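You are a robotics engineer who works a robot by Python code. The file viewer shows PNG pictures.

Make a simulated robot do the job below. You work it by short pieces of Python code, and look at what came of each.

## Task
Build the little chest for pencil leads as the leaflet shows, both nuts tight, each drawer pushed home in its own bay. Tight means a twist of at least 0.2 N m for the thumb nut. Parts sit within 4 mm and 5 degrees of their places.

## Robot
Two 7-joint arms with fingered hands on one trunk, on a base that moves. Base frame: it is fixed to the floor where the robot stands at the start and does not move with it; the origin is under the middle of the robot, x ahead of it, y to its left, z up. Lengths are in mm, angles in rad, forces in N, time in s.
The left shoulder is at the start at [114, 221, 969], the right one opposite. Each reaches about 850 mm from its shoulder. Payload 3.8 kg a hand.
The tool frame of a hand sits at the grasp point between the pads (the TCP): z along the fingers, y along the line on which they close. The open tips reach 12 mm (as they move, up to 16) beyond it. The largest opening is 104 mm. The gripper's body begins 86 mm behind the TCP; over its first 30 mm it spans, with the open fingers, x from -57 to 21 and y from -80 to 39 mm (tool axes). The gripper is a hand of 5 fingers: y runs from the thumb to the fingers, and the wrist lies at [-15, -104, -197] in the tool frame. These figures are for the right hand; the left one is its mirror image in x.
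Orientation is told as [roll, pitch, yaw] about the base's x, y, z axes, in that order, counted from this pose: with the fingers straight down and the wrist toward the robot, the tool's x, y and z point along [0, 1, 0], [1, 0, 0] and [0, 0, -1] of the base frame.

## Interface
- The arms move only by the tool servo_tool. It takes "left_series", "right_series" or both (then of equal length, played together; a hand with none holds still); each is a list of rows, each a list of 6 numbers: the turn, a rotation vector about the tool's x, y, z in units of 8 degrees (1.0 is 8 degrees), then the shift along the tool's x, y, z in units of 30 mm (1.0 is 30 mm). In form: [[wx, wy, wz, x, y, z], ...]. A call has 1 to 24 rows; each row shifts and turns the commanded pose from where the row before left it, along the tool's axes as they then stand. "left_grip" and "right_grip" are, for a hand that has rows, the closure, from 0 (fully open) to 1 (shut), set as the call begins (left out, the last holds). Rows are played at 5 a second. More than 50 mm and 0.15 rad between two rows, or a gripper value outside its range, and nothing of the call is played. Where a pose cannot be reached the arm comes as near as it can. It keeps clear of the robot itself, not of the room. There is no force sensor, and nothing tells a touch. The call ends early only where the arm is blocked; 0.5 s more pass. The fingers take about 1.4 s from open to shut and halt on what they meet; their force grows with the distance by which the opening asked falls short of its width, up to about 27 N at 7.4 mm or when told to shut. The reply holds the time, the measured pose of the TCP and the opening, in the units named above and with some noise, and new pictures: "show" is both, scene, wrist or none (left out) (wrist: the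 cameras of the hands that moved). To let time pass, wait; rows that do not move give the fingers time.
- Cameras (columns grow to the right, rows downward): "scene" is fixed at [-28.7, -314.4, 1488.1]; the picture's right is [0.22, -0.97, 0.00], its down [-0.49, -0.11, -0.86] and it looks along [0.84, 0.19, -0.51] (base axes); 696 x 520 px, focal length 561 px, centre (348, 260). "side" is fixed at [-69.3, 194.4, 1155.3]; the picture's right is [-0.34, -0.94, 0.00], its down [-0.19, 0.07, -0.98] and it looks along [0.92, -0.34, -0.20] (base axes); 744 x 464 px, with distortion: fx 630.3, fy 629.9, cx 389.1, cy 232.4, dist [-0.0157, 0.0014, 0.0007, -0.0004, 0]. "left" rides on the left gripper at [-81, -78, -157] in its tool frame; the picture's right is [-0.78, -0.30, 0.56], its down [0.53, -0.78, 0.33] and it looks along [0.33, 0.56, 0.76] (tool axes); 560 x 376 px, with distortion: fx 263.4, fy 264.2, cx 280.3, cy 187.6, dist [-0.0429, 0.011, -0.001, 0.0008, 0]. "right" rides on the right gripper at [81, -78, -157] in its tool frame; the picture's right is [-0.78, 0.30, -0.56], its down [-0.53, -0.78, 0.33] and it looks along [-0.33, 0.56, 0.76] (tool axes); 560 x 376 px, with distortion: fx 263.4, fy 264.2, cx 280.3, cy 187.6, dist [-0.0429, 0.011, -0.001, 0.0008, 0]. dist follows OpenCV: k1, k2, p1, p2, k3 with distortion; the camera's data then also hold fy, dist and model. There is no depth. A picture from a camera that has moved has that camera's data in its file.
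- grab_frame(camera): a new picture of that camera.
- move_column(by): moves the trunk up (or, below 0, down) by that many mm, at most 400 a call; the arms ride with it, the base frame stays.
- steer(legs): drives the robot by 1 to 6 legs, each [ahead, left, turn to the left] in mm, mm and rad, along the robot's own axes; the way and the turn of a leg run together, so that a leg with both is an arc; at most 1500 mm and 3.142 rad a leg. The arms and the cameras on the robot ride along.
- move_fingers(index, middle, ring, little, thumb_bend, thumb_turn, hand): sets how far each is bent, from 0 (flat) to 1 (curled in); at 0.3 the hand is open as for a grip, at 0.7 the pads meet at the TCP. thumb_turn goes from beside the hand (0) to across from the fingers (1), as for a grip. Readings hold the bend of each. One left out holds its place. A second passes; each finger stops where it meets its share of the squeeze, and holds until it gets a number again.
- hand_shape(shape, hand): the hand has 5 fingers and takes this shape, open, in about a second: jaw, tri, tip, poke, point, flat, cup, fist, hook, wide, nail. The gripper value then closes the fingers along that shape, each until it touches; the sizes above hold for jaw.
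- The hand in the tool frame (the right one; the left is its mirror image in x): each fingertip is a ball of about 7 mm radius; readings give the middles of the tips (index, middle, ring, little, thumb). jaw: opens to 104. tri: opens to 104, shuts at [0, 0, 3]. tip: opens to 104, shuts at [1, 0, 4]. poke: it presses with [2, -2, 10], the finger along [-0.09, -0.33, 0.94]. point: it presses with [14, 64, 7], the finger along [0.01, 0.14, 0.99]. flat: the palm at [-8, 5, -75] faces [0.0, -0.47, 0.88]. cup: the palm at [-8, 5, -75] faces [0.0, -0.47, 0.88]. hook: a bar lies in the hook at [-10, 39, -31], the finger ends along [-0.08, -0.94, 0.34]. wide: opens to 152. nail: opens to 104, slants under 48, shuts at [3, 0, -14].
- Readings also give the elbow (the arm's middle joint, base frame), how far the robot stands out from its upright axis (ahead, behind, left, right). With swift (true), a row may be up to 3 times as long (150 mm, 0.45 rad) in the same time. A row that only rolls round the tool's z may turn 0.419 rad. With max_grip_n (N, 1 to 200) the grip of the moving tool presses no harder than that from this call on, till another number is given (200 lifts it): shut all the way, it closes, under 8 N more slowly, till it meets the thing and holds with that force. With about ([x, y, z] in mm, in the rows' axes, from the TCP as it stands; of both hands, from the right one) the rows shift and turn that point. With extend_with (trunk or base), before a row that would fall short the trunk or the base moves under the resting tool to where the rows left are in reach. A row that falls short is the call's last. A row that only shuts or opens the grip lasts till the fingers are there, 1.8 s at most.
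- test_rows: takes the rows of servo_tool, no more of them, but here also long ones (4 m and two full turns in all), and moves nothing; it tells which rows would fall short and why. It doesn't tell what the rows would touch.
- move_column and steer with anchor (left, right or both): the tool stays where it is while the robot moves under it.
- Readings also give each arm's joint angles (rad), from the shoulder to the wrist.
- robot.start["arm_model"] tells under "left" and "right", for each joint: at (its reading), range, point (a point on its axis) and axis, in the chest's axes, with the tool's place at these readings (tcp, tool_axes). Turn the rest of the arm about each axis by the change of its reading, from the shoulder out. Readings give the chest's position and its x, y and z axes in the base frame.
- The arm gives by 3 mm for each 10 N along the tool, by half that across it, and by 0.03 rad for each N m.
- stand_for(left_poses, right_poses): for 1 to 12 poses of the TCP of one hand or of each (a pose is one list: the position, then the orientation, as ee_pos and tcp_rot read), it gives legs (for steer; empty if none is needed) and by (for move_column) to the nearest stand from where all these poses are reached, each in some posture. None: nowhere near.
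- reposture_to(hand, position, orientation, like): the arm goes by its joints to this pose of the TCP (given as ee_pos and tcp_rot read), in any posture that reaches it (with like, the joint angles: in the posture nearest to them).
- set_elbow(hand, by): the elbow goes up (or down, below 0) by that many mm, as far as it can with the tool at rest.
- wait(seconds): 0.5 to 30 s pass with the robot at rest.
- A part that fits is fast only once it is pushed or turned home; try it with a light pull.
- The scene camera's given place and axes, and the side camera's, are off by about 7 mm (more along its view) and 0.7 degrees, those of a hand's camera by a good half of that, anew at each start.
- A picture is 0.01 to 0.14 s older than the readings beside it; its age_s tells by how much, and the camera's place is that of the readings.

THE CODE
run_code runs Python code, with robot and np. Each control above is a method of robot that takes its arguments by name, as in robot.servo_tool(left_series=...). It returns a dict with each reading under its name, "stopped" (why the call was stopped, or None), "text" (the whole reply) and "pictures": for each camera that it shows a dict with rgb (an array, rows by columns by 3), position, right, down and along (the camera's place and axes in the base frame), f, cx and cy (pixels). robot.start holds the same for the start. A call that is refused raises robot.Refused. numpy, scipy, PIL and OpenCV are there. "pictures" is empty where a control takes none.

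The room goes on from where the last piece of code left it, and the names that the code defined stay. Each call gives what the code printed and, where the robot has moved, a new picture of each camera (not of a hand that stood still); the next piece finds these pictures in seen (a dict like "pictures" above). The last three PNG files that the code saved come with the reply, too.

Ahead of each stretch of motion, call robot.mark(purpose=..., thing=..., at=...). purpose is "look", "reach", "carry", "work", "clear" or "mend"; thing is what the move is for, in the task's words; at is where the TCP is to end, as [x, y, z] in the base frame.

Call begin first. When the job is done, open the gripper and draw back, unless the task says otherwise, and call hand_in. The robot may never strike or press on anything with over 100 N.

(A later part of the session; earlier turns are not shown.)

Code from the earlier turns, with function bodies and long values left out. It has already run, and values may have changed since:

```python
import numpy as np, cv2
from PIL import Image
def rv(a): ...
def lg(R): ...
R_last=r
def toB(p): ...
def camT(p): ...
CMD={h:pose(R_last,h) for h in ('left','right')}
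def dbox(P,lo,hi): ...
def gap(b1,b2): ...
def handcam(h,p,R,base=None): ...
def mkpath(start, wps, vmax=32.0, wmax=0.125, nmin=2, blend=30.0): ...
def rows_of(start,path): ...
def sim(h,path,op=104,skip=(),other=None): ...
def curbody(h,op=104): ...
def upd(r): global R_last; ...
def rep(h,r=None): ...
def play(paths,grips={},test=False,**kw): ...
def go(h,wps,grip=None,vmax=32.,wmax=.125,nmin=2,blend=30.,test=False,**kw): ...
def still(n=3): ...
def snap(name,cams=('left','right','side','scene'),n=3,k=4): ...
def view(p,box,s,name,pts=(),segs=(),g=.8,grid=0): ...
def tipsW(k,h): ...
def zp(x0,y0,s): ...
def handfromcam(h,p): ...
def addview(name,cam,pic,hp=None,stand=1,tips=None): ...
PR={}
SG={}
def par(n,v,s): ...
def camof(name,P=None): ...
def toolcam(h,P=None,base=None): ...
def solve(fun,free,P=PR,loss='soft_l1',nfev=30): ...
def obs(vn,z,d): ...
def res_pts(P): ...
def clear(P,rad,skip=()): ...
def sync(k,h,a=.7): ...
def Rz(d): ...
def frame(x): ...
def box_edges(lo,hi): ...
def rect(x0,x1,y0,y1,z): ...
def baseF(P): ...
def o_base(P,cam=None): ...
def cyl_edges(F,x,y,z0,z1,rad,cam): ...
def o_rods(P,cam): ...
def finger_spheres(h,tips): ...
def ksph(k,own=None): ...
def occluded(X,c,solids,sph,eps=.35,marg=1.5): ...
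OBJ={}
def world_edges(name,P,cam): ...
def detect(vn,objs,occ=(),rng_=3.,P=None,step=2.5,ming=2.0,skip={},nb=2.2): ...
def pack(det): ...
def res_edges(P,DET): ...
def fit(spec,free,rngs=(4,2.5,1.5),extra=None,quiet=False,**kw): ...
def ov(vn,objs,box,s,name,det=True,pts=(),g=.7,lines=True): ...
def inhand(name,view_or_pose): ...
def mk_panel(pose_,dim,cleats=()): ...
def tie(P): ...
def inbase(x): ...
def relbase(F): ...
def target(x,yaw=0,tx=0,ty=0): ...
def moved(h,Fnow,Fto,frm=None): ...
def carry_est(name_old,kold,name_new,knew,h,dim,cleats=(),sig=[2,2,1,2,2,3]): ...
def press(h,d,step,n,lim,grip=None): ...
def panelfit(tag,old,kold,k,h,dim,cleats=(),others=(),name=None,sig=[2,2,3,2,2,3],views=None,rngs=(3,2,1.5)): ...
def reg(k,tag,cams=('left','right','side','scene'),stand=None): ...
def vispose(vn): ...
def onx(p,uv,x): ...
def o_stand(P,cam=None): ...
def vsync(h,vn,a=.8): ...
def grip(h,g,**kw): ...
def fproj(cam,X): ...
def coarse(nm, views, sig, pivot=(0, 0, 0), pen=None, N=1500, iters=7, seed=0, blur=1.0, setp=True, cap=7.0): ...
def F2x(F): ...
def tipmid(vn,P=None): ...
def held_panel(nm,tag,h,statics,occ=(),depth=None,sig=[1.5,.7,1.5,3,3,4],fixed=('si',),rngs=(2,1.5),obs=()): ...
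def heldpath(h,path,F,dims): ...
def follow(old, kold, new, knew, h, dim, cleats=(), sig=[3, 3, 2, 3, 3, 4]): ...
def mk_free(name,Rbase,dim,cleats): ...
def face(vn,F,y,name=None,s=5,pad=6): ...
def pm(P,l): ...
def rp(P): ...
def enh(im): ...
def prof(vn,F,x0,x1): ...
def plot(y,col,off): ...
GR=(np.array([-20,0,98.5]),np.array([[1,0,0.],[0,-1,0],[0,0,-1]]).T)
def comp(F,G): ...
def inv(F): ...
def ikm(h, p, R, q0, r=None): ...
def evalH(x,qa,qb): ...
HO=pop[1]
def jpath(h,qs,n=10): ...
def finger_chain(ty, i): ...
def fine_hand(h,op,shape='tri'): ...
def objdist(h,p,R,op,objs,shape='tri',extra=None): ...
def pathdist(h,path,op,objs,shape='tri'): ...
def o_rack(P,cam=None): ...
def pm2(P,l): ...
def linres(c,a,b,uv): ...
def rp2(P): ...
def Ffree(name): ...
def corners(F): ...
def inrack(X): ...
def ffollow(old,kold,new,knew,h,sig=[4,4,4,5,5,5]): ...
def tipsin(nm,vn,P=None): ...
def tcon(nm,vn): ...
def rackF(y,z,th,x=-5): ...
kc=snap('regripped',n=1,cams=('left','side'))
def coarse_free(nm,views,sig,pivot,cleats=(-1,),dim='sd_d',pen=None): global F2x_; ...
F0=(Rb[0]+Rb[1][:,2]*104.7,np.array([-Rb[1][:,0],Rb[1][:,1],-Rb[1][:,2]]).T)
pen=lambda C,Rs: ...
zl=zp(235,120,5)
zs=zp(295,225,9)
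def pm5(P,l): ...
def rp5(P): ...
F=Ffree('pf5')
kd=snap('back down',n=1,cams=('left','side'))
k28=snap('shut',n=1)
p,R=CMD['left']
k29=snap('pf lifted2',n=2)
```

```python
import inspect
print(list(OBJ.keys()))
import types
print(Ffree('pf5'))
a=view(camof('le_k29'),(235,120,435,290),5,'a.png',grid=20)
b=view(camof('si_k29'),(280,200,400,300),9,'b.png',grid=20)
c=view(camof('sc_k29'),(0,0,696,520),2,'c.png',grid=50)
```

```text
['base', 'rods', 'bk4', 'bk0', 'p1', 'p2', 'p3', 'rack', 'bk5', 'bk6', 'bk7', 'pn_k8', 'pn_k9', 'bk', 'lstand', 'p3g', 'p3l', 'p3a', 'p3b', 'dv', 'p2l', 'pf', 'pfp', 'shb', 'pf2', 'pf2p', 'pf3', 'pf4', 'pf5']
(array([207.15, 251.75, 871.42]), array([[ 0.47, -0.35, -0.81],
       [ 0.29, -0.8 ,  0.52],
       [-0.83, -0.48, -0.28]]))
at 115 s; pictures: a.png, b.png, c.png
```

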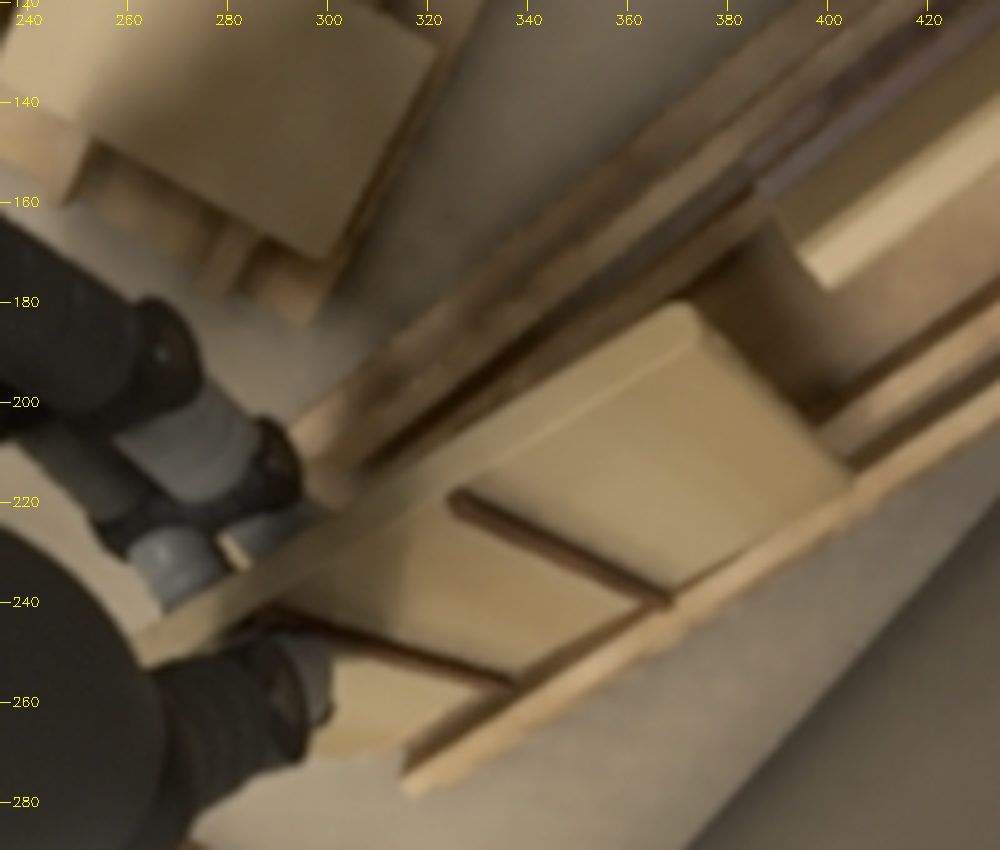

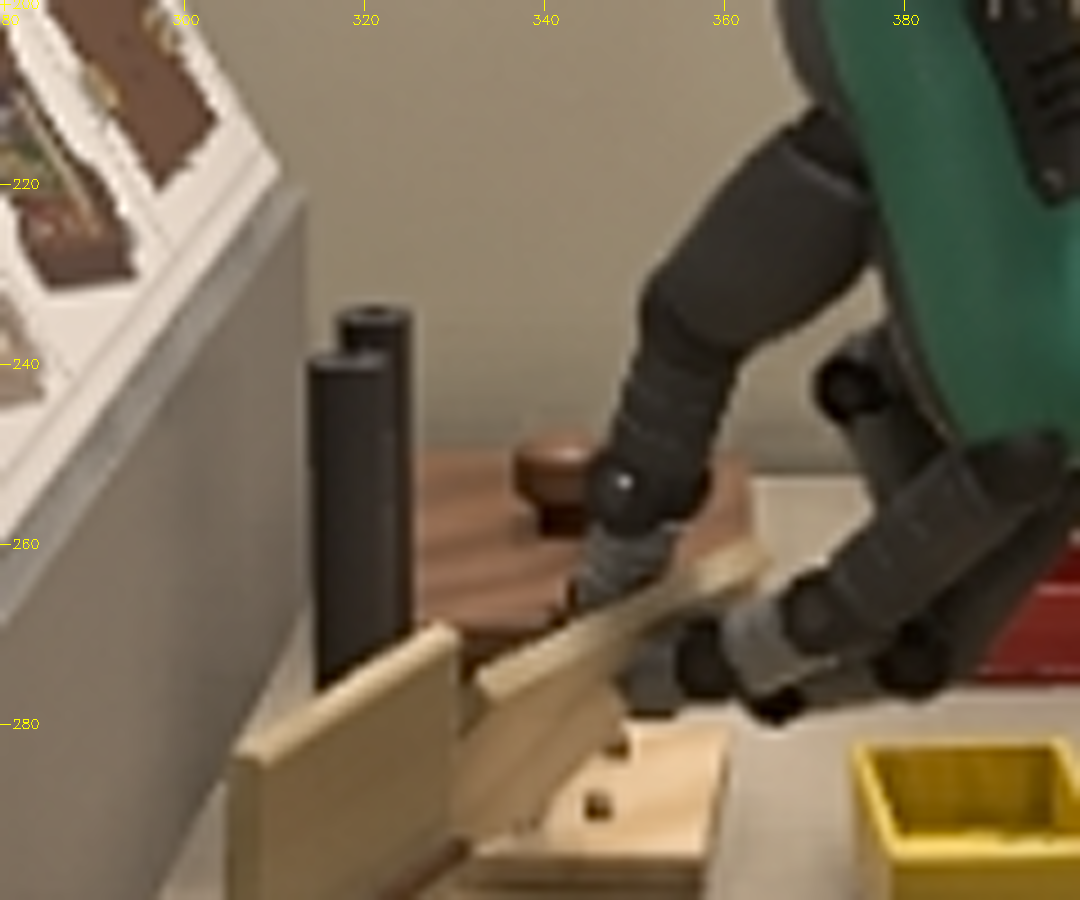

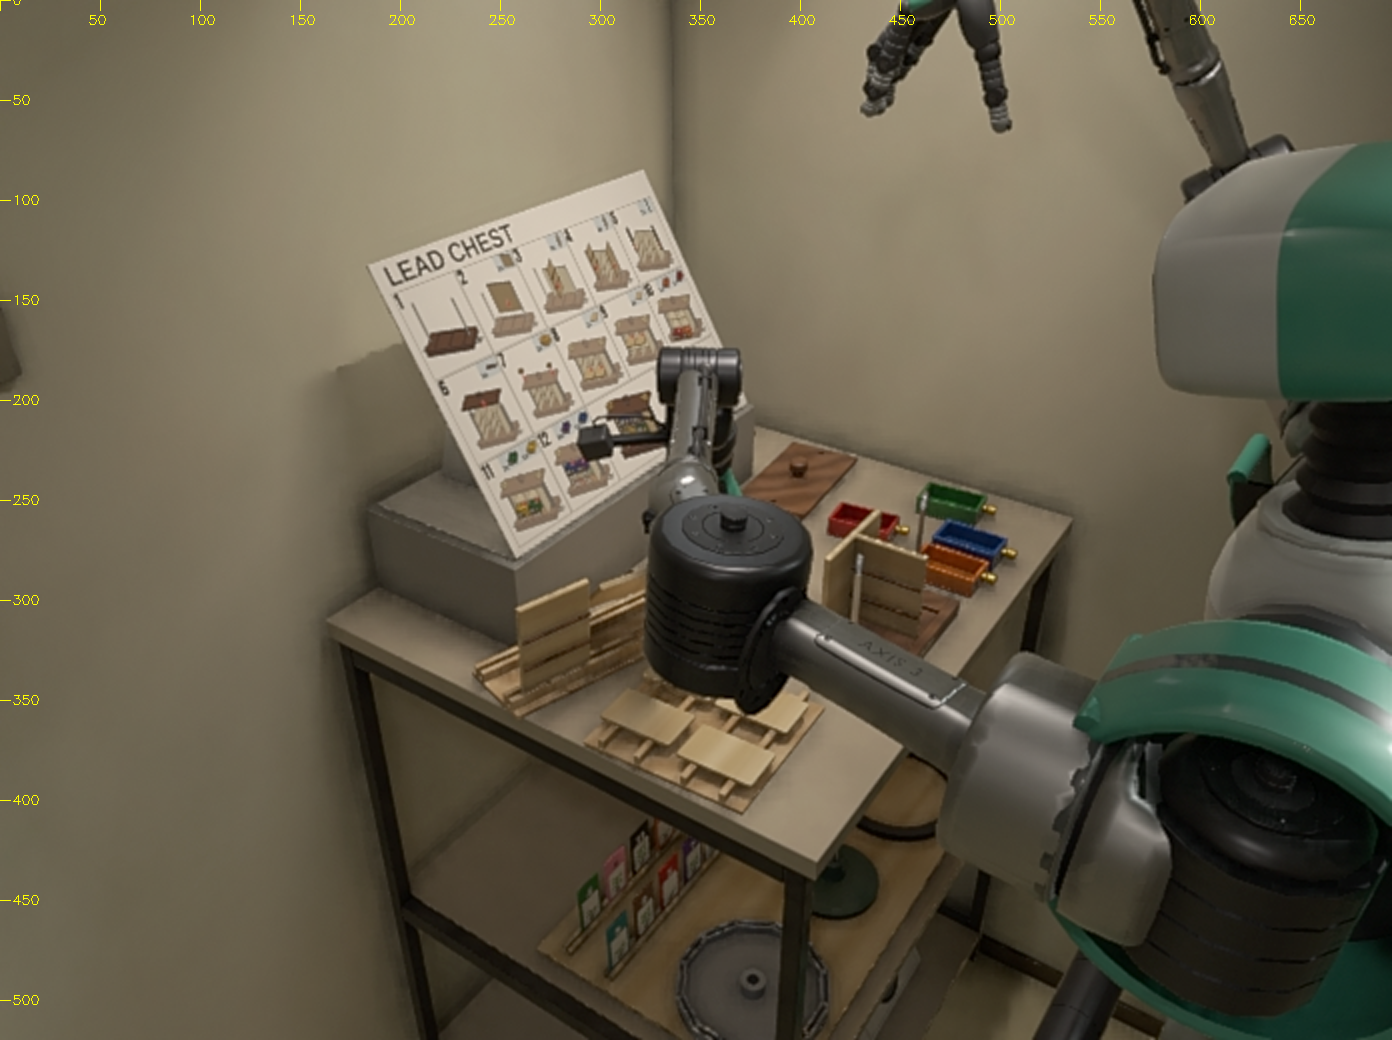

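```python
zl=zp(235,120,5); zs=zp(295,225,9)
pts_l=[((-37.2,0,104.7),zl(690,320)),((-37.2,-4.5,69.2),zl(458,503)),((37.2,-4.5,69.2),zl(670,605)),((37.2,-4.5,37.3),zl(515,688)),((37.2,-2.75,104.7),zl(855,475)),((37.2,-2.75,0),zl(400,750))]
pts_s=[((-37.2,0,104.7),zs(350,462)),((-37.2,0,0),zs(625,330))]
F=Ffree('pf5'); par('pg',np.r_[F[0],0,0,0],[8,8,8,15,15,15]); OBJ['pg']=mk_free('pg',F[1],'sd_d',(-1,))
def rp6(P):
    F=OBJ['pg'](P,None)[0]; r=[]
    for vn,pp in (('le_k29',pts_l),('si_k29',pts_s)):
        c=camof(vn,P)
        for X,uv in pp: r+=list((fproj(c,F[0]+F[1]@np.array(X))-uv)/1.0)
    return np.r_[r,tcon('pg','le_k29')(P)]
sd=solve(rp6,['pg']); print(PR['pg'],sd,np.round(rp6(PR),1)); print(tipsin('pg','le_k29'))
fit({'le_k29':(['pg'],['p1']),'si_k29':(['pg'],['p1'])},['pg'],rngs=(2,1.5),extra=lambda P:rp6(P)*.7)
print(Ffree('pg'),tipsin('pg','le_k29'))
ov('le_k29',['pg'],(235,150,435,290),5,'a.png');ov('si_k29',['pg'],(300,240,380,310),12,'b.png');
```

```text
[204.69 263.6  868.59  17.4   10.03  11.19] {'pg': array([0.61, 0.72, 0.98, 0.54, 0.5 , 0.46])} [ -0.4   0.3   0.3  -0.2   0.   -2.1  -0.2  -2.    0.7   1.1 -10.3   1.1   0.3   0.5   0.4  -0.2   0.1  -0.2  -0.6]
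[[-23.78   8.82  39.05]
 [-25.24   8.54  21.11]
 [-25.38  -8.13  29.99]]
pg [204.15 262.51 871.21  17.93   9.19  10.85] +- [0.15 0.19 0.33 0.18 0.19 0.14]
   le_k29 174 1.04   si_k29 27 0.43
(array([204.15, 262.51, 871.21]), array([[ 0.26, -0.3 , -0.92],
       [ 0.61, -0.68,  0.4 ],
       [-0.74, -0.67,  0.01]])) [[-21.59   9.38  38.68]
 [-22.84   9.05  20.73]
 [-22.84  -7.6   29.63]]
at 115 s; pictures: a.png, b.png
```

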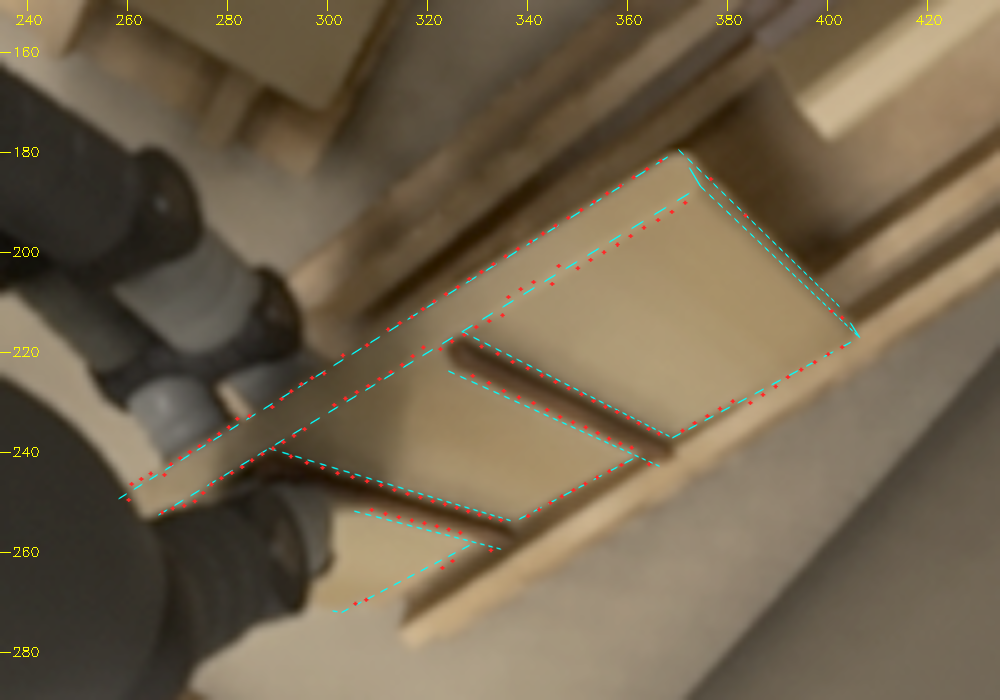

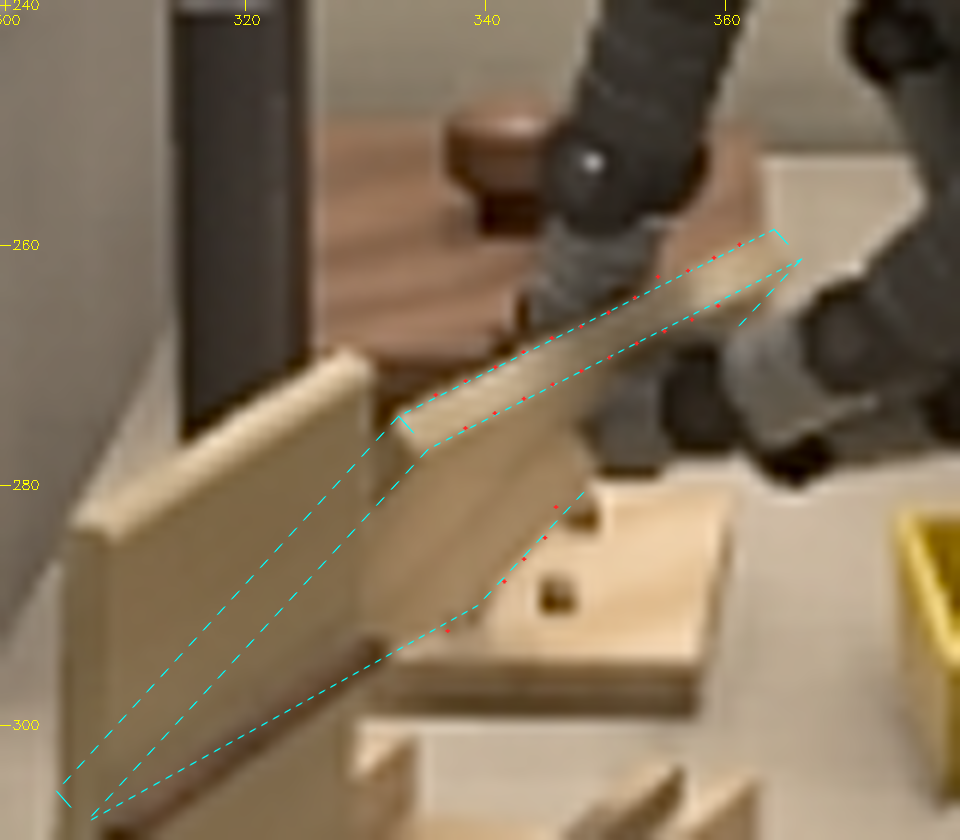

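```python
Fn=Ffree('pg'); FH=HO[7]
pl,Rl=moved('left',Fn,FH); print('left goal',pl,Rl, 'rot',np.degrees(np.linalg.norm(lg(Rl@CMD['left'][1].T))))
print('left in panel',(CMD['left'][0]-Fn[0])@Fn[1], Fn[1].T@CMD['left'][1])
print(ikm('left',pl,Rl,HO[2]))
pr,Rr=comp(FH,GR); print('right goal',pr,Rr,ikm('right',pr,Rr,HO[3]))
print('right now',CMD['right'],'rot',np.degrees(np.linalg.norm(lg(Rr@CMD['right'][1].T))))
p0,R0l=CMD['left']
wl=[(p0+[-5,-12,55],R0l@rv(.15*lg(R0l.T@Rl))),(pl,Rl)]
PL=mkpath(CMD['left'],wl,vmax=22,wmax=.11); print(len(PL))
print(sim('left',PL,op=10,skip=('rack',),other=curbody('right')))
def heldF(h,path,F):
    p0,R0_=CMD[h]; return [(p+R@R0_.T@(F[0]-p0),R@R0_.T@F[1]) for p,R in path]
def panelpts(F,w=74.5,hh=104.7,n=9): return F[0]+np.array([[x,0,z] for x in np.linspace(-w/2,w/2,n) for z in np.linspace(0,hh,n+3)])@F[1].T
def ptdist(P,objs):
    out={}
    for n in objs:
        (a,Ro),_,sol=OBJ[n](PR,camof('sd0')); L=(P-a)@Ro; out[n]=round(min(float(dbox(L,lo,hi).min()) for lo,hi in sol),1)
    return out
for F in heldF('left',PL,Fn)[::2]:
    P=panelpts(F); print(P[:,2].min().round(),ptdist(P,['p1','bk']),{k:round(v) for k,v in clear(P,np.zeros(len(P)),('rack',)).items() if v<60})
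print(pathdist('left',PL,10,['p1','bk','dv']))
t=play({'left':PL},test=True)
```

```text
left goal [ 85.65 225.98 971.93] [[-0.6  -0.17  0.78]
 [ 0.67  0.43  0.61]
 [-0.44  0.89 -0.14]] rot 170.87100521164672
left in panel [-25.07   2.5   29.51] [[-0.05 -0.02  1.  ]
 [-0.02  1.    0.02]
 [-1.   -0.02 -0.05]]
(0.3434416159175142, array([ 0.22, -0.06, -0.19,  1.9 ,  1.8 , -0.37, -1.19]))
right goal [129.   179.18 998.81] [[ 0.81  0.15 -0.56]
 [ 0.56 -0.43  0.7 ]
 [-0.14 -0.89 -0.43]] (0.5071141650388578, array([ 2.06,  0.84, -1.67,  2.01, -1.47,  1.12,  0.58]))
right now (array([ 367.21,  110.92, 1297.  ]), array([[-1.  ,  0.04,  0.  ],
       [ 0.04,  1.  ,  0.  ],
       [-0.  ,  0.  , -1.  ]])) rot 152.96440341772262
29
({'table': 36, 'rodL': 41}, np.float64(0.088), array([ 2.07,  0.42, -2.57,  1.89, -0.88, -1.5 , -3.  ]))
849.0 {'p1': 11.7, 'bk': 123.6} {'table': 48, 'stand': 38}
873.0 {'p1': 28.5, 'bk': 117.3} {'stand': 34, 'leaflet': 42}
892.0 {'p1': 54.0, 'bk': 115.7} {'stand': 46, 'leaflet': 47}
897.0 {'p1': 66.7, 'bk': 117.6} {'leaflet': 57}
900.0 {'p1': 72.5, 'bk': 122.0} {}
904.0 {'p1': 73.9, 'bk': 128.7} {}
908.0 {'p1': 71.1, 'bk': 137.3} {}
912.0 {'p1': 63.8, 'bk': 147.4} {}
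918.0 {'p1': 55.5, 'bk': 158.4} {}
923.0 {'p1': 48.5, 'bk': 168.4} {}
929.0 {'p1': 43.3, 'bk': 171.5} {}
935.0 {'p1': 40.7, 'bk': 166.3} {}
940.0 {'p1': 40.8, 'bk': 153.8} {}
946.0 {'p1': 43.4, 'bk': 138.8} {}
948.0 {'p1': 45.0, 'bk': 131.1} {}
{'p1': (50.5, 14), 'bk': (69.5, 0), 'dv': (115.3, 0), 'table': (59.5, 25)}
left hand would fall short: row 22, 23, 24 (row 22: joint 3, 7 at its end (1 is at the shoulder); short by 3.0 mm and 0.052 rad; another posture of the arm reaches the last pose; with extend_with the robot looks for a place from which the rows are in reach)
left fingertips at the last pose, as now bent (base frame): [[769.0, -91.0, 982.0], [763.0, -76.0, 975.0], [693.0, -88.0, 968.0], [683.0, -80.0, 962.0], [765.0, -91.0, 964.0]]
at 115 s; pictures: scene, side
```

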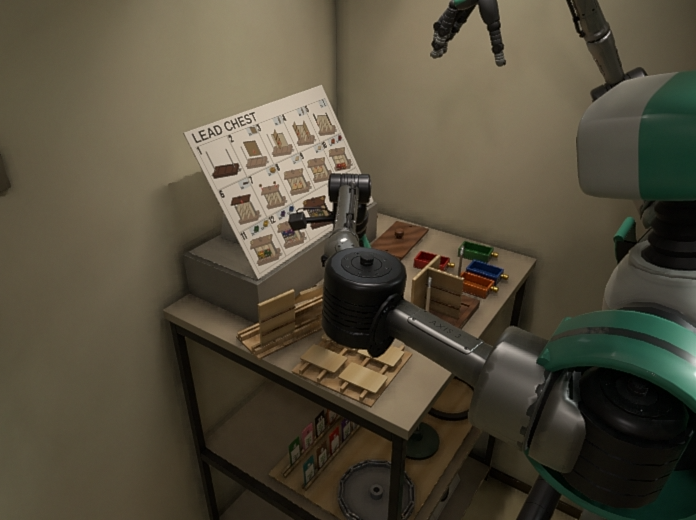

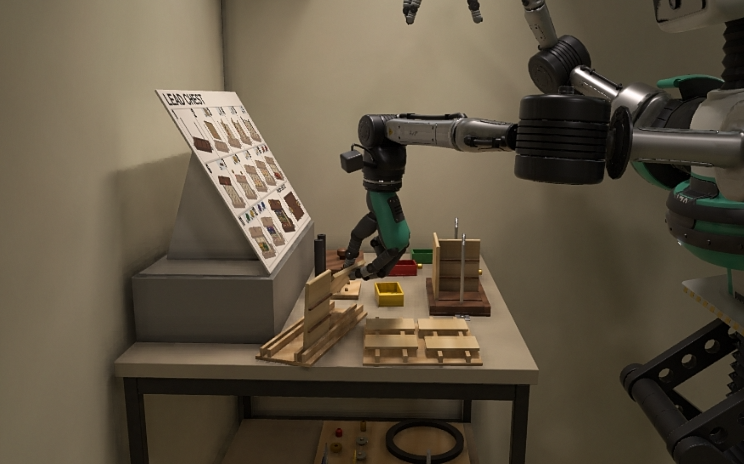

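```python
qL0=np.array(R_last['left_joint angles']); qL1=ikm('left',pl,Rl,HO[2])[1]
JP=jpath('left',[qL0,qL1],12)
for (p,R),F in zip(JP,heldF('left',JP,Fn)):
    P=panelpts(F); print(p.round(),R[:,2].round(2),R[:,1].round(2),P[:,2].min().round(),ptdist(P,['p1','bk']),{k:round(v) for k,v in clear(P,np.zeros(len(P)),('rack',)).items() if v<60})
view(camof('si_k29'),(410,280,510,350),10,'a.png',grid=20);
```

```text
[227. 210. 866.] [ 0.43  0.5  -0.75] [-0.13 -0.79 -0.6 ] 804.0 {'p1': 85.3, 'bk': 72.5} {'table': 3}
[278. 163. 860.] [ 0.54  0.43 -0.72] [ 0.03 -0.87 -0.49] 782.0 {'p1': 159.3, 'bk': 30.6} {'table': -19}
[318. 124. 870.] [ 0.64  0.36 -0.68] [ 0.19 -0.93 -0.32] 781.0 {'p1': 227.0, 'bk': -2.6} {'table': -20, 'rodL': 52, 'rodR': 44}
[347.  96. 894.] [ 0.72  0.31 -0.62] [ 0.32 -0.94 -0.1 ] 797.0 {'p1': 282.5, 'bk': 6.3} {'table': -4, 'rodR': 16}
[362.  82. 925.] [ 0.79  0.28 -0.55] [ 0.42 -0.89  0.15] 828.0 {'p1': 321.4, 'bk': 35.4} {'table': 27, 'rodR': -2}
[363.  83. 957.] [ 0.84  0.27 -0.47] [ 0.48 -0.78  0.4 ] 866.0 {'p1': 336.1, 'bk': 47.7} {'rodR': -1}
[349.  97. 986.] [ 0.88  0.28 -0.4 ] [ 0.48 -0.61  0.63] 908.0 {'p1': 318.3, 'bk': 54.8} {'rodR': 5}
[ 321.  122. 1007.] [ 0.9   0.31 -0.32] [ 0.43 -0.39  0.82] 947.0 {'p1': 282.7, 'bk': 58.7} {'rodR': 14}
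[ 279.  152. 1016.] [ 0.9   0.36 -0.26] [ 0.33 -0.15  0.93] 977.0 {'p1': 232.9, 'bk': 65.9} {'rodR': 42}
[ 225.  183. 1013.] [ 0.88  0.43 -0.2 ] [0.18 0.08 0.98] 996.0 {'p1': 172.0, 'bk': 84.2} {}
[160. 209. 997.] [ 0.84  0.51 -0.16] [0.01 0.28 0.96] 978.0 {'p1': 107.0, 'bk': 101.1} {}
[ 86. 226. 972.] [ 0.78  0.61 -0.14] [-0.17  0.43  0.89] 948.0 {'p1': 45.0, 'bk': 131.1} {}
at 115 s; pictures: a.png
```

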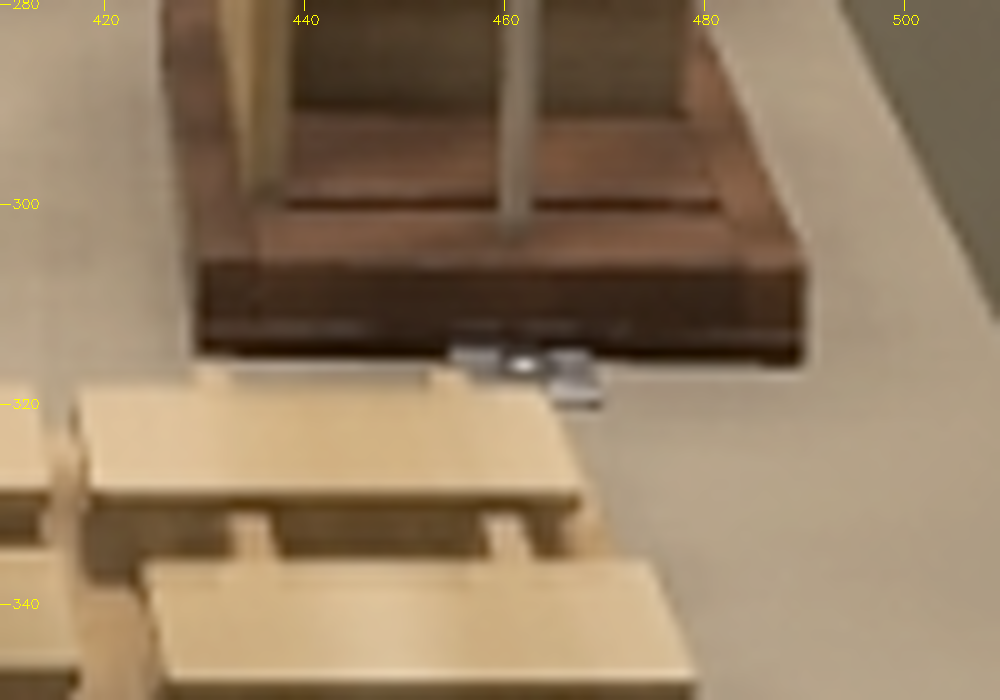

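```python
def spl(pts,t):
    from scipy.interpolate import PchipInterpolator
    return PchipInterpolator([a for a,_ in pts],np.array([b for _,b in pts]))(t)
ts=np.linspace(0,1,13)
JP0=[CMD['left']]+JP[:-1]+[(pl,Rl)]
P_=spl([(0,p0+[-2,-8,30]),(.15,(160,232,965)),(.5,(140,215,1000)),(1,pl)],ts)
wl=[(P_[i],JP0[i][1]) for i in range(13)]
PL=mkpath(CMD['left'],wl,vmax=24,wmax=.12,blend=20); print(len(PL))
print(sim('left',PL,op=10,skip=('rack',),other=curbody('right')))
for F in heldF('left',PL,Fn)[::2]:
    P=panelpts(F); print(P[:,2].min().round(),ptdist(P,['p1','bk']),{k:round(v) for k,v in clear(P,np.zeros(len(P)),('rack',)).items() if v<60})
print(pathdist('left',PL,10,['p1','bk','dv']))
t=play({'left':PL},test=True)
```

```text
31
({'table': 48}, np.float64(0.0), array([ 0.31,  0.26, -0.4 ,  1.9 ,  2.86, -0.14, -2.02]))
854.0 {'p1': 11.5, 'bk': 123.1} {'table': 53, 'stand': 42}
880.0 {'p1': 14.8, 'bk': 121.3} {'stand': 57}
888.0 {'p1': 21.7, 'bk': 129.5} {}
890.0 {'p1': 35.0, 'bk': 134.1} {}
891.0 {'p1': 52.5, 'bk': 136.7} {}
894.0 {'p1': 71.9, 'bk': 132.6} {}
900.0 {'p1': 91.2, 'bk': 121.1} {}
907.0 {'p1': 106.7, 'bk': 104.0} {}
916.0 {'p1': 114.5, 'bk': 88.7} {}
927.0 {'p1': 114.9, 'bk': 77.8} {}
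941.0 {'p1': 108.5, 'bk': 73.8} {}
956.0 {'p1': 97.1, 'bk': 77.7} {}
970.0 {'p1': 84.5, 'bk': 88.2} {}
967.0 {'p1': 70.4, 'bk': 103.2} {}
955.0 {'p1': 53.8, 'bk': 121.2} {}
948.0 {'p1': 45.0, 'bk': 131.1} {}
{'p1': (70.2, 30), 'bk': (72.1, 0), 'dv': (116.5, 0)}
every row is in reach
left fingertips at the last pose, as now bent (base frame): [[769.0, -91.0, 982.0], [763.0, -76.0, 975.0], [693.0, -88.0, 967.0], [683.0, -80.0, 962.0], [765.0, -91.0, 964.0]]
at 115 s; pictures: scene, side
```

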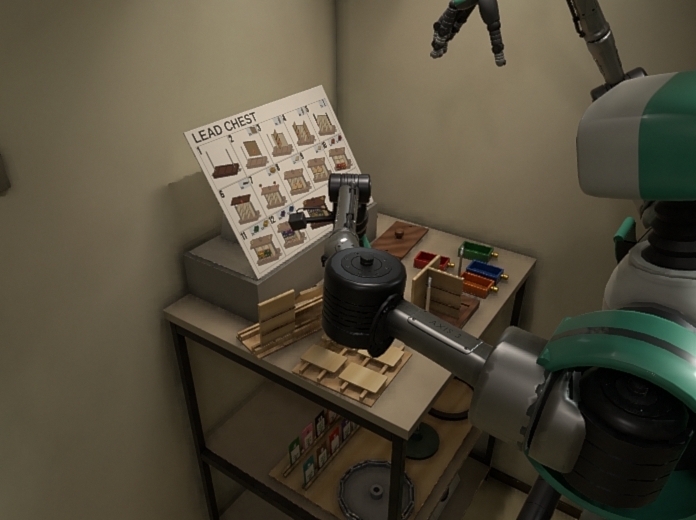

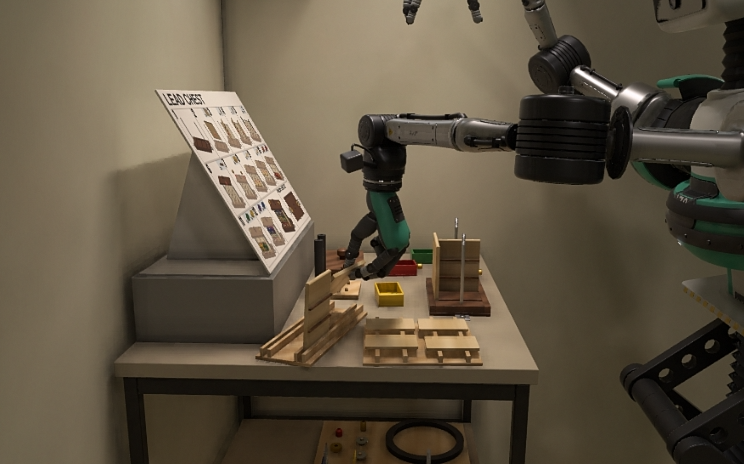

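```python
P_=spl([(0,p0+[3,-6,30]),(.15,(163,230,967)),(.5,(140,215,1000)),(1,pl)],ts)
wl=[(P_[i],JP0[i][1]) for i in range(13)]
PL=mkpath(CMD['left'],wl,vmax=24,wmax=.12,blend=20)
ppre=pr-Rr[:,2]*45
qR0=np.array(R_last['right_joint angles']); qR1=ikm('right',ppre,Rr,HO[3])[1]; print(qR0,qR1)
PRt=mkpath(CMD['right'],[((260,120,1130),CMD['right'][1]@rv(.6*lg(CMD['right'][1].T@Rr))),(ppre,Rr)],vmax=24,wmax=.1); print(len(PL),len(PRt))
print(sim('right',PRt,op=50))
n=max(len(PL),len(PRt)); A_=PL+[PL[-1]]*(n-len(PL)); B_=PRt+[PRt[-1]]*(n-len(PRt))
def sph(h,p,R,op,shape='tri'):
    s=fine_hand(h,op,shape); return p+s[:,:3]@R.T,s[:,3]
HF=heldF('left',A_,Fn)
print([round(gap(sph('left',*a,10),sph('right',*b,50))) for a,b in zip(A_,B_)])
print([round(gap((panelpts(F),np.full(108,3.)),sph('right',*b,50))) for F,b in zip(HF,B_)])
t=robot.test_rows(left_series=rows_of(CMD['left'],[A_[i] for i in np.linspace(0,n-1,24).round().astype(int)]),right_series=rows_of(CMD['right'],[B_[i] for i in np.linspace(0,n-1,24).round().astype(int)])); print(t['text'])
```

```text
[ 2.31  0.87 -1.04  1.47 -1.7   2.01 -2.59] [ 2.11  0.96 -1.64  2.13 -1.42  1.17  0.57]
31 29
({'rwall': 49, 'rodL': 59}, np.float64(0.0), array([ 1.79,  0.95, -1.3 ,  2.13, -1.54,  1.33,  0.59]))
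[221, 204, 203, 213, 226, 231, 231, 222, 210, 200, 191, 184, 178, 172, 167, 158, 148, 139, 130, 122, 115, 108, 100, 93, 87, 81, 77, 76, 81, 86, 89]
[413, 384, 355, 329, 308, 289, 273, 258, 245, 234, 223, 215, 206, 199, 192, 185, 178, 171, 159, 145, 127, 106, 85, 65, 47, 32, 23, 23, 29, 34, 37]
every row is in reach
left fingertips at the last pose, as now bent (base frame): [[769.0, -92.0, 982.0], [763.0, -76.0, 975.0], [693.0, -88.0, 967.0], [683.0, -80.0, 962.0], [765.0, -92.0, 964.0]]
right fingertips at the last pose, as now bent (base frame): [[805.0, -208.0, 964.0], [788.0, -212.0, 965.0], [773.0, -219.0, 969.0], [764.0, -238.0, 981.0], [801.0, -157.0, 1069.0]]
at 115 s; pictures: scene, side
```

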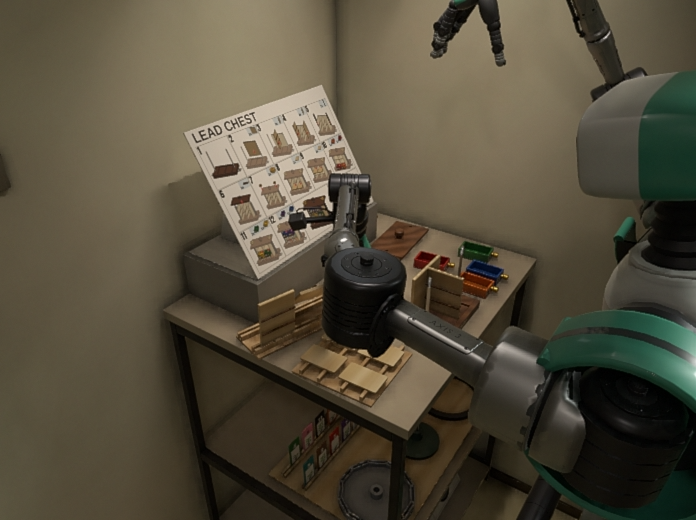

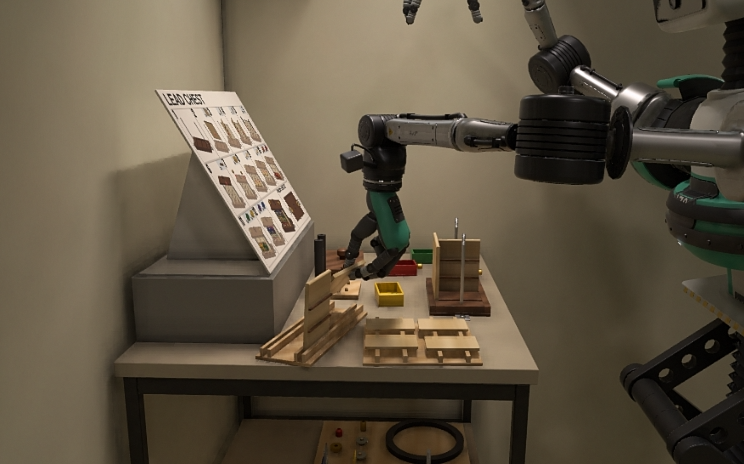

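```python
robot.mark(purpose='mend',thing='side panel',at=toB(ppre))
r=robot.hand_shape(shape='tri',hand='right'); upd(r)
PRt2=[CMD['right']]*3+PRt
r=play({'left':PL,'right':PRt2},{'right':.55})
k30=snap('handover pre'); reg(k30,'k30')
print(k30['tips'])
```

```text
left t 123.0 pos [ 84.6  226.04 972.2 ] err [-1.05  0.07  0.27] rot err deg [0.24 0.11 0.08] w 3.1 q [0.284, 0.187, -0.347, 1.899, 2.388, -0.173, -1.602] elbow [-195.94 -217.49  816.7 ] chest [  67.36 -321.79 1110.8 ]  
right t 123.0 pos [ 155.69  147.25 1017.6 ] err [ 1.35 -0.23 -0.66] rot err deg [-0.34  0.05  0.04] w 45.7 q [2.051, 0.965, -1.581, 2.122, -1.435, 1.203, 0.572] elbow [ 522.25 -121.29 1156.1 ] chest [  67.36 -321.79 1110.8 ]  
{'left': array([[ -8. ,   6.2,   4. ],
       [  7.7,   7.5,   4.2],
       [ 24.8,  -4.4, -66.2],
       [ 36.8,  -4.1, -71.5],
       [  0.3, -10. ,   3.3]]), 'right': array([[  8.7,  30. ,   4. ],
       [ -9.5,  29.9,   3.9],
       [-25.1,  -6.9, -54.3],
       [-37.1,  -8. , -61.9],
       [  0.6, -31. ,   3. ]])}
at 124 s; pictures: scene, right, left, side
```

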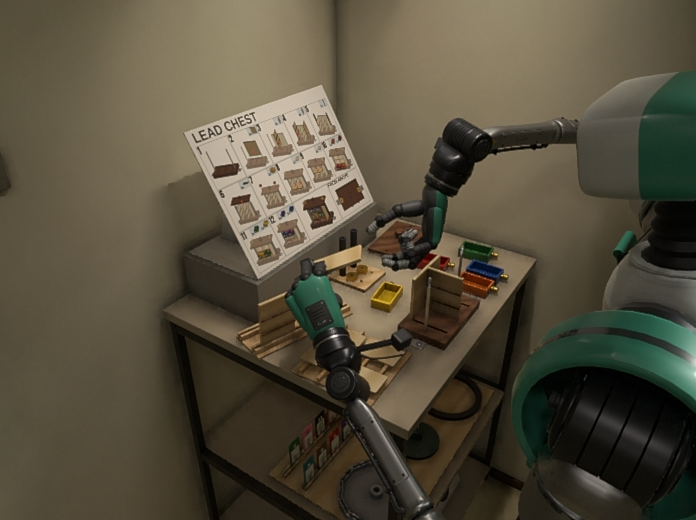

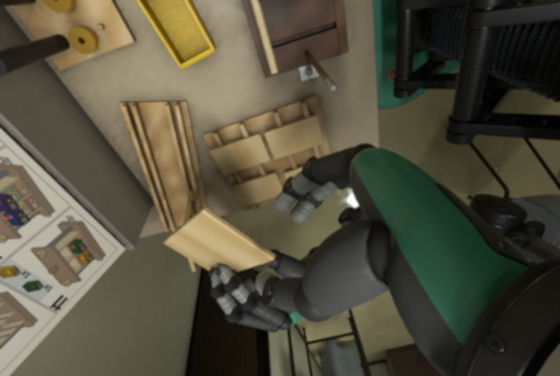

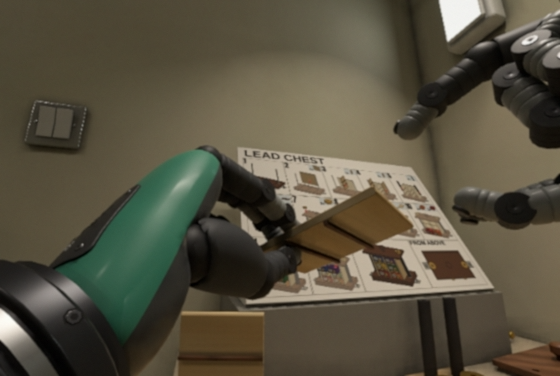

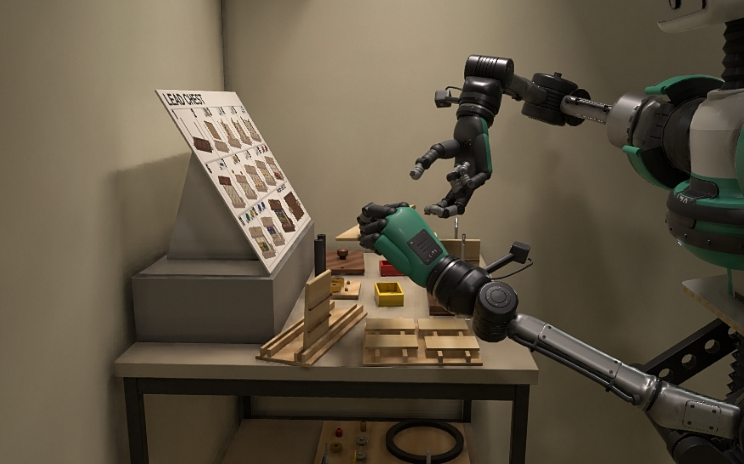

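```python
ffollow('pg',k29,'ph',k30,'left')
print(PR['cam_right'],SG['cam_right'],PR['cam_left'])
tp=[k30['pose']['right'][0]+k30['pose']['right'][1]@t for t in k30['tips']['right']]
ov('ri_k30',['ph','base','rods','bk','dv','rack','lstand','shb'],(100,0,400,320),3,'a.png',det=False,pts=[np.r_[t,7] for t in tp])
ov('le_k30',['ph'],(240,80,560,300),4,'b.png',det=False,pts=[np.r_[t,7] for t in tp]);
ov('sc_k30',['ph'],(290,200,440,300),7,'c.png',det=False,pts=[np.r_[t,7] for t in tp]);
```

```text
[ 3.11  0.26  1.36 -0.01  0.   -0.33] (array([ 3.11,  0.26,  1.36, -0.01,  0.  , -0.33]), array([2.01, 1.84, 1.29, 0.16, 0.16, 0.15])) [-1.03  2.76 -5.2   0.24  0.22  0.17]
at 124 s; pictures: a.png, b.png, c.png
```

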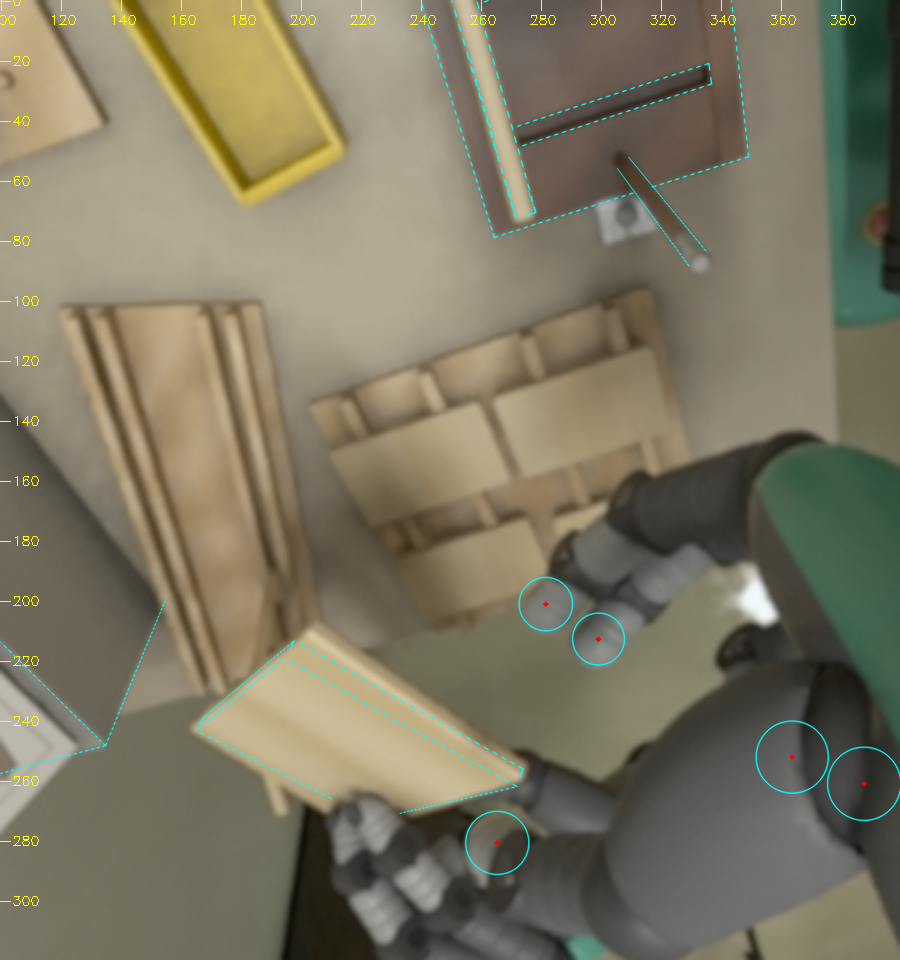

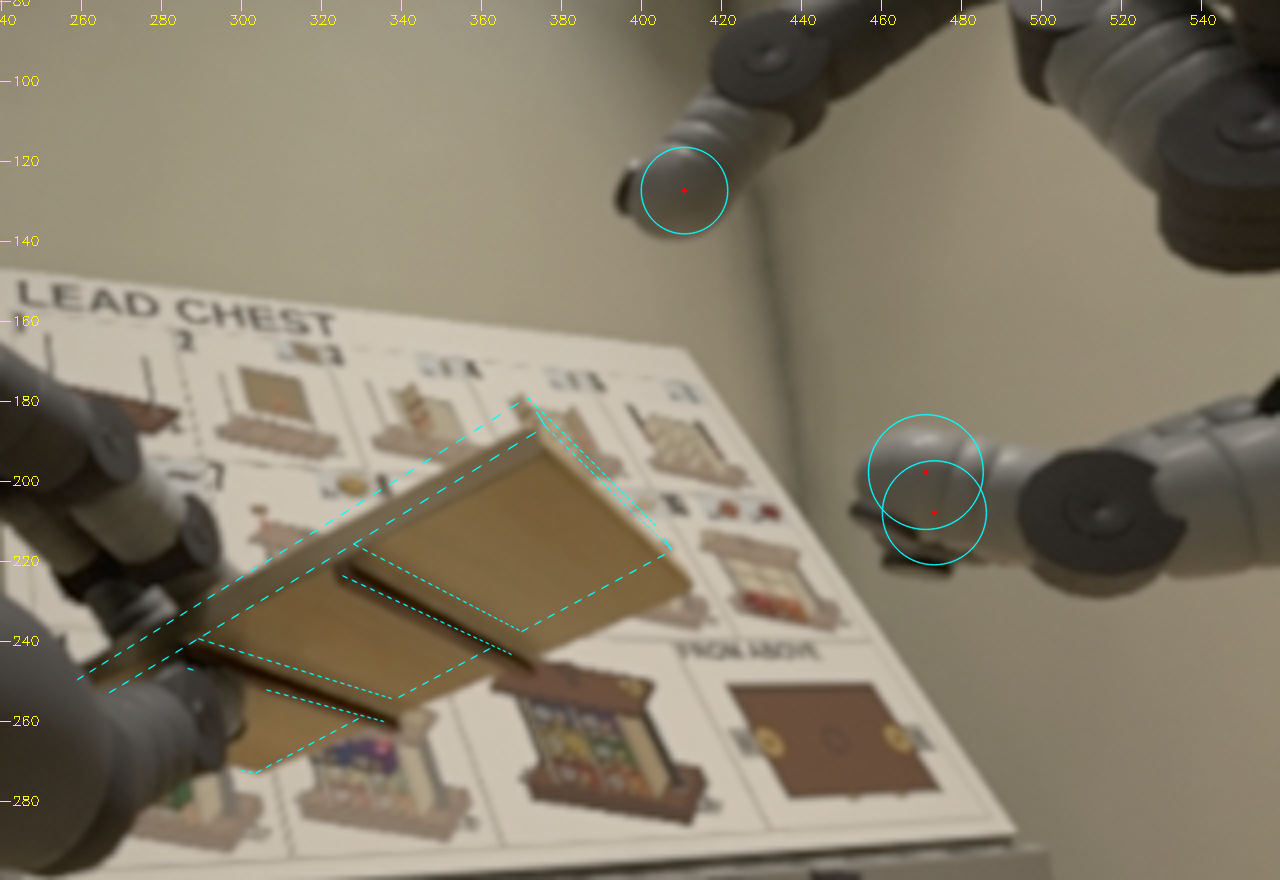

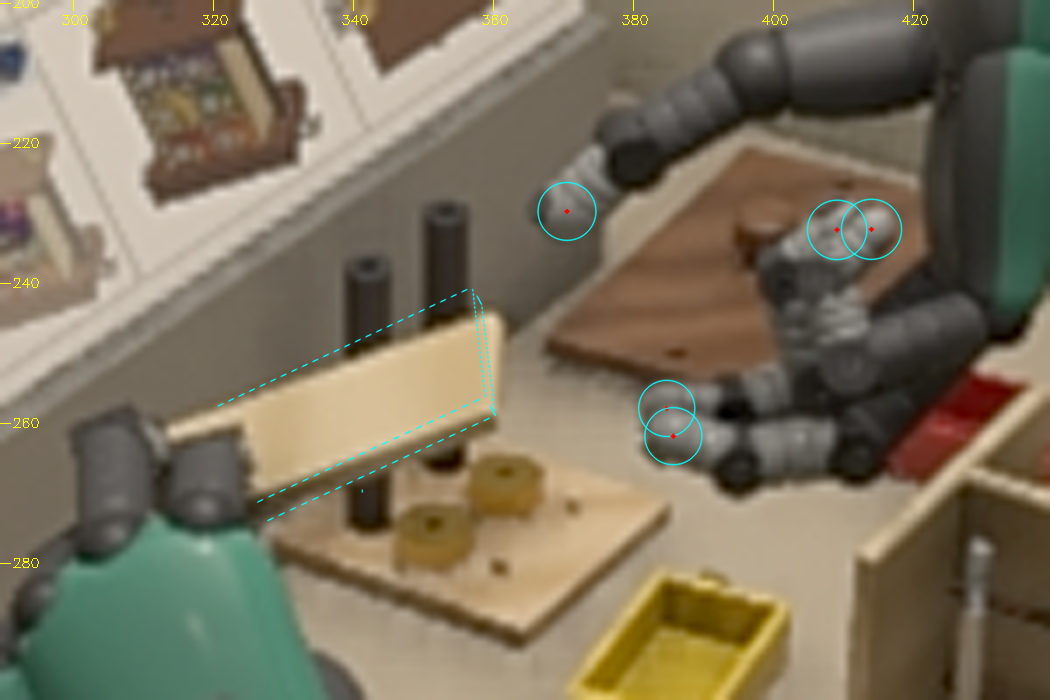

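```python
par('hp_ri_k30',np.zeros(6),[.7,.7,.7,.15,.15,.15])
fit({'ri_k30':(['base','rods','bk','lstand'],['dv','ph'])},['cam_right','hp_ri_k30'],rngs=(4,2.5,1.5))
piv=tipsin('ph','le_k30').mean(0); piv[1]=0
coarse_free('ph',{'le_k30':[],'ri_k30':[],'sc_k30':[]},[2,1,2,4,3,4],piv)
fit({v:(['ph'],[]) for v in ('le_k30','ri_k30','sc_k30','si_k30')},['ph','hp_le_k30'],rngs=(2,1.5),extra=tcon('ph','le_k30'))
print(Ffree('ph'),tipsin('ph','le_k30'),tipsin('ph','ri_k30'))
a=ov('ri_k30',['ph'],(150,190,310,300),5,None)
b=ov('le_k30',['ph'],(250,170,450,290),4,None)
c=ov('sc_k30',['ph'],(290,230,390,290),8,None)
Image.fromarray(np.vstack([a,b,c])).save('a.png')
```

```text
cam_right [ 2.12 -0.12  1.18 -0.06  0.07 -0.29] +- [0.84 0.76 0.67 0.12 0.11 0.11]
hp_ri_k30 [-0.08 -0.08  0.09  0.07 -0.08 -0.01] +- [0.65 0.64 0.65 0.11 0.12 0.11]
   ri_k30 253 0.52
coarse ph [-0.78  0.49 -0.6   4.73 -0.83 -2.85] 151.0 from 99.8
ph [ 90.86 261.46 957.67   0.44   0.69  -1.75] +- [0.25 0.22 0.14 0.1  0.13 0.17]
hp_le_k30 [ 0.11 -1.3   2.41  0.19  0.11 -0.15] +- [0.32 0.43 0.17 0.12 0.12 0.14]
   le_k30 193 0.98   ri_k30 71 0.8   sc_k30 42 0.81   si_k30 19 0.71
(array([ 90.86, 261.46, 957.67]), array([[ 0.84, -0.04,  0.54],
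       [ 0.51,  0.39, -0.77],
       [-0.19,  0.92,  0.35]])) [[-22.92   8.83  37.76]
 [-24.13   8.35  22.06]
 [-22.79  -8.21  31.32]] [[ -4.05 -21.78 141.9 ]
 [-22.2  -22.8  142.75]
 [-16.12  38.36 136.94]]
at 124 s; pictures: a.png
```

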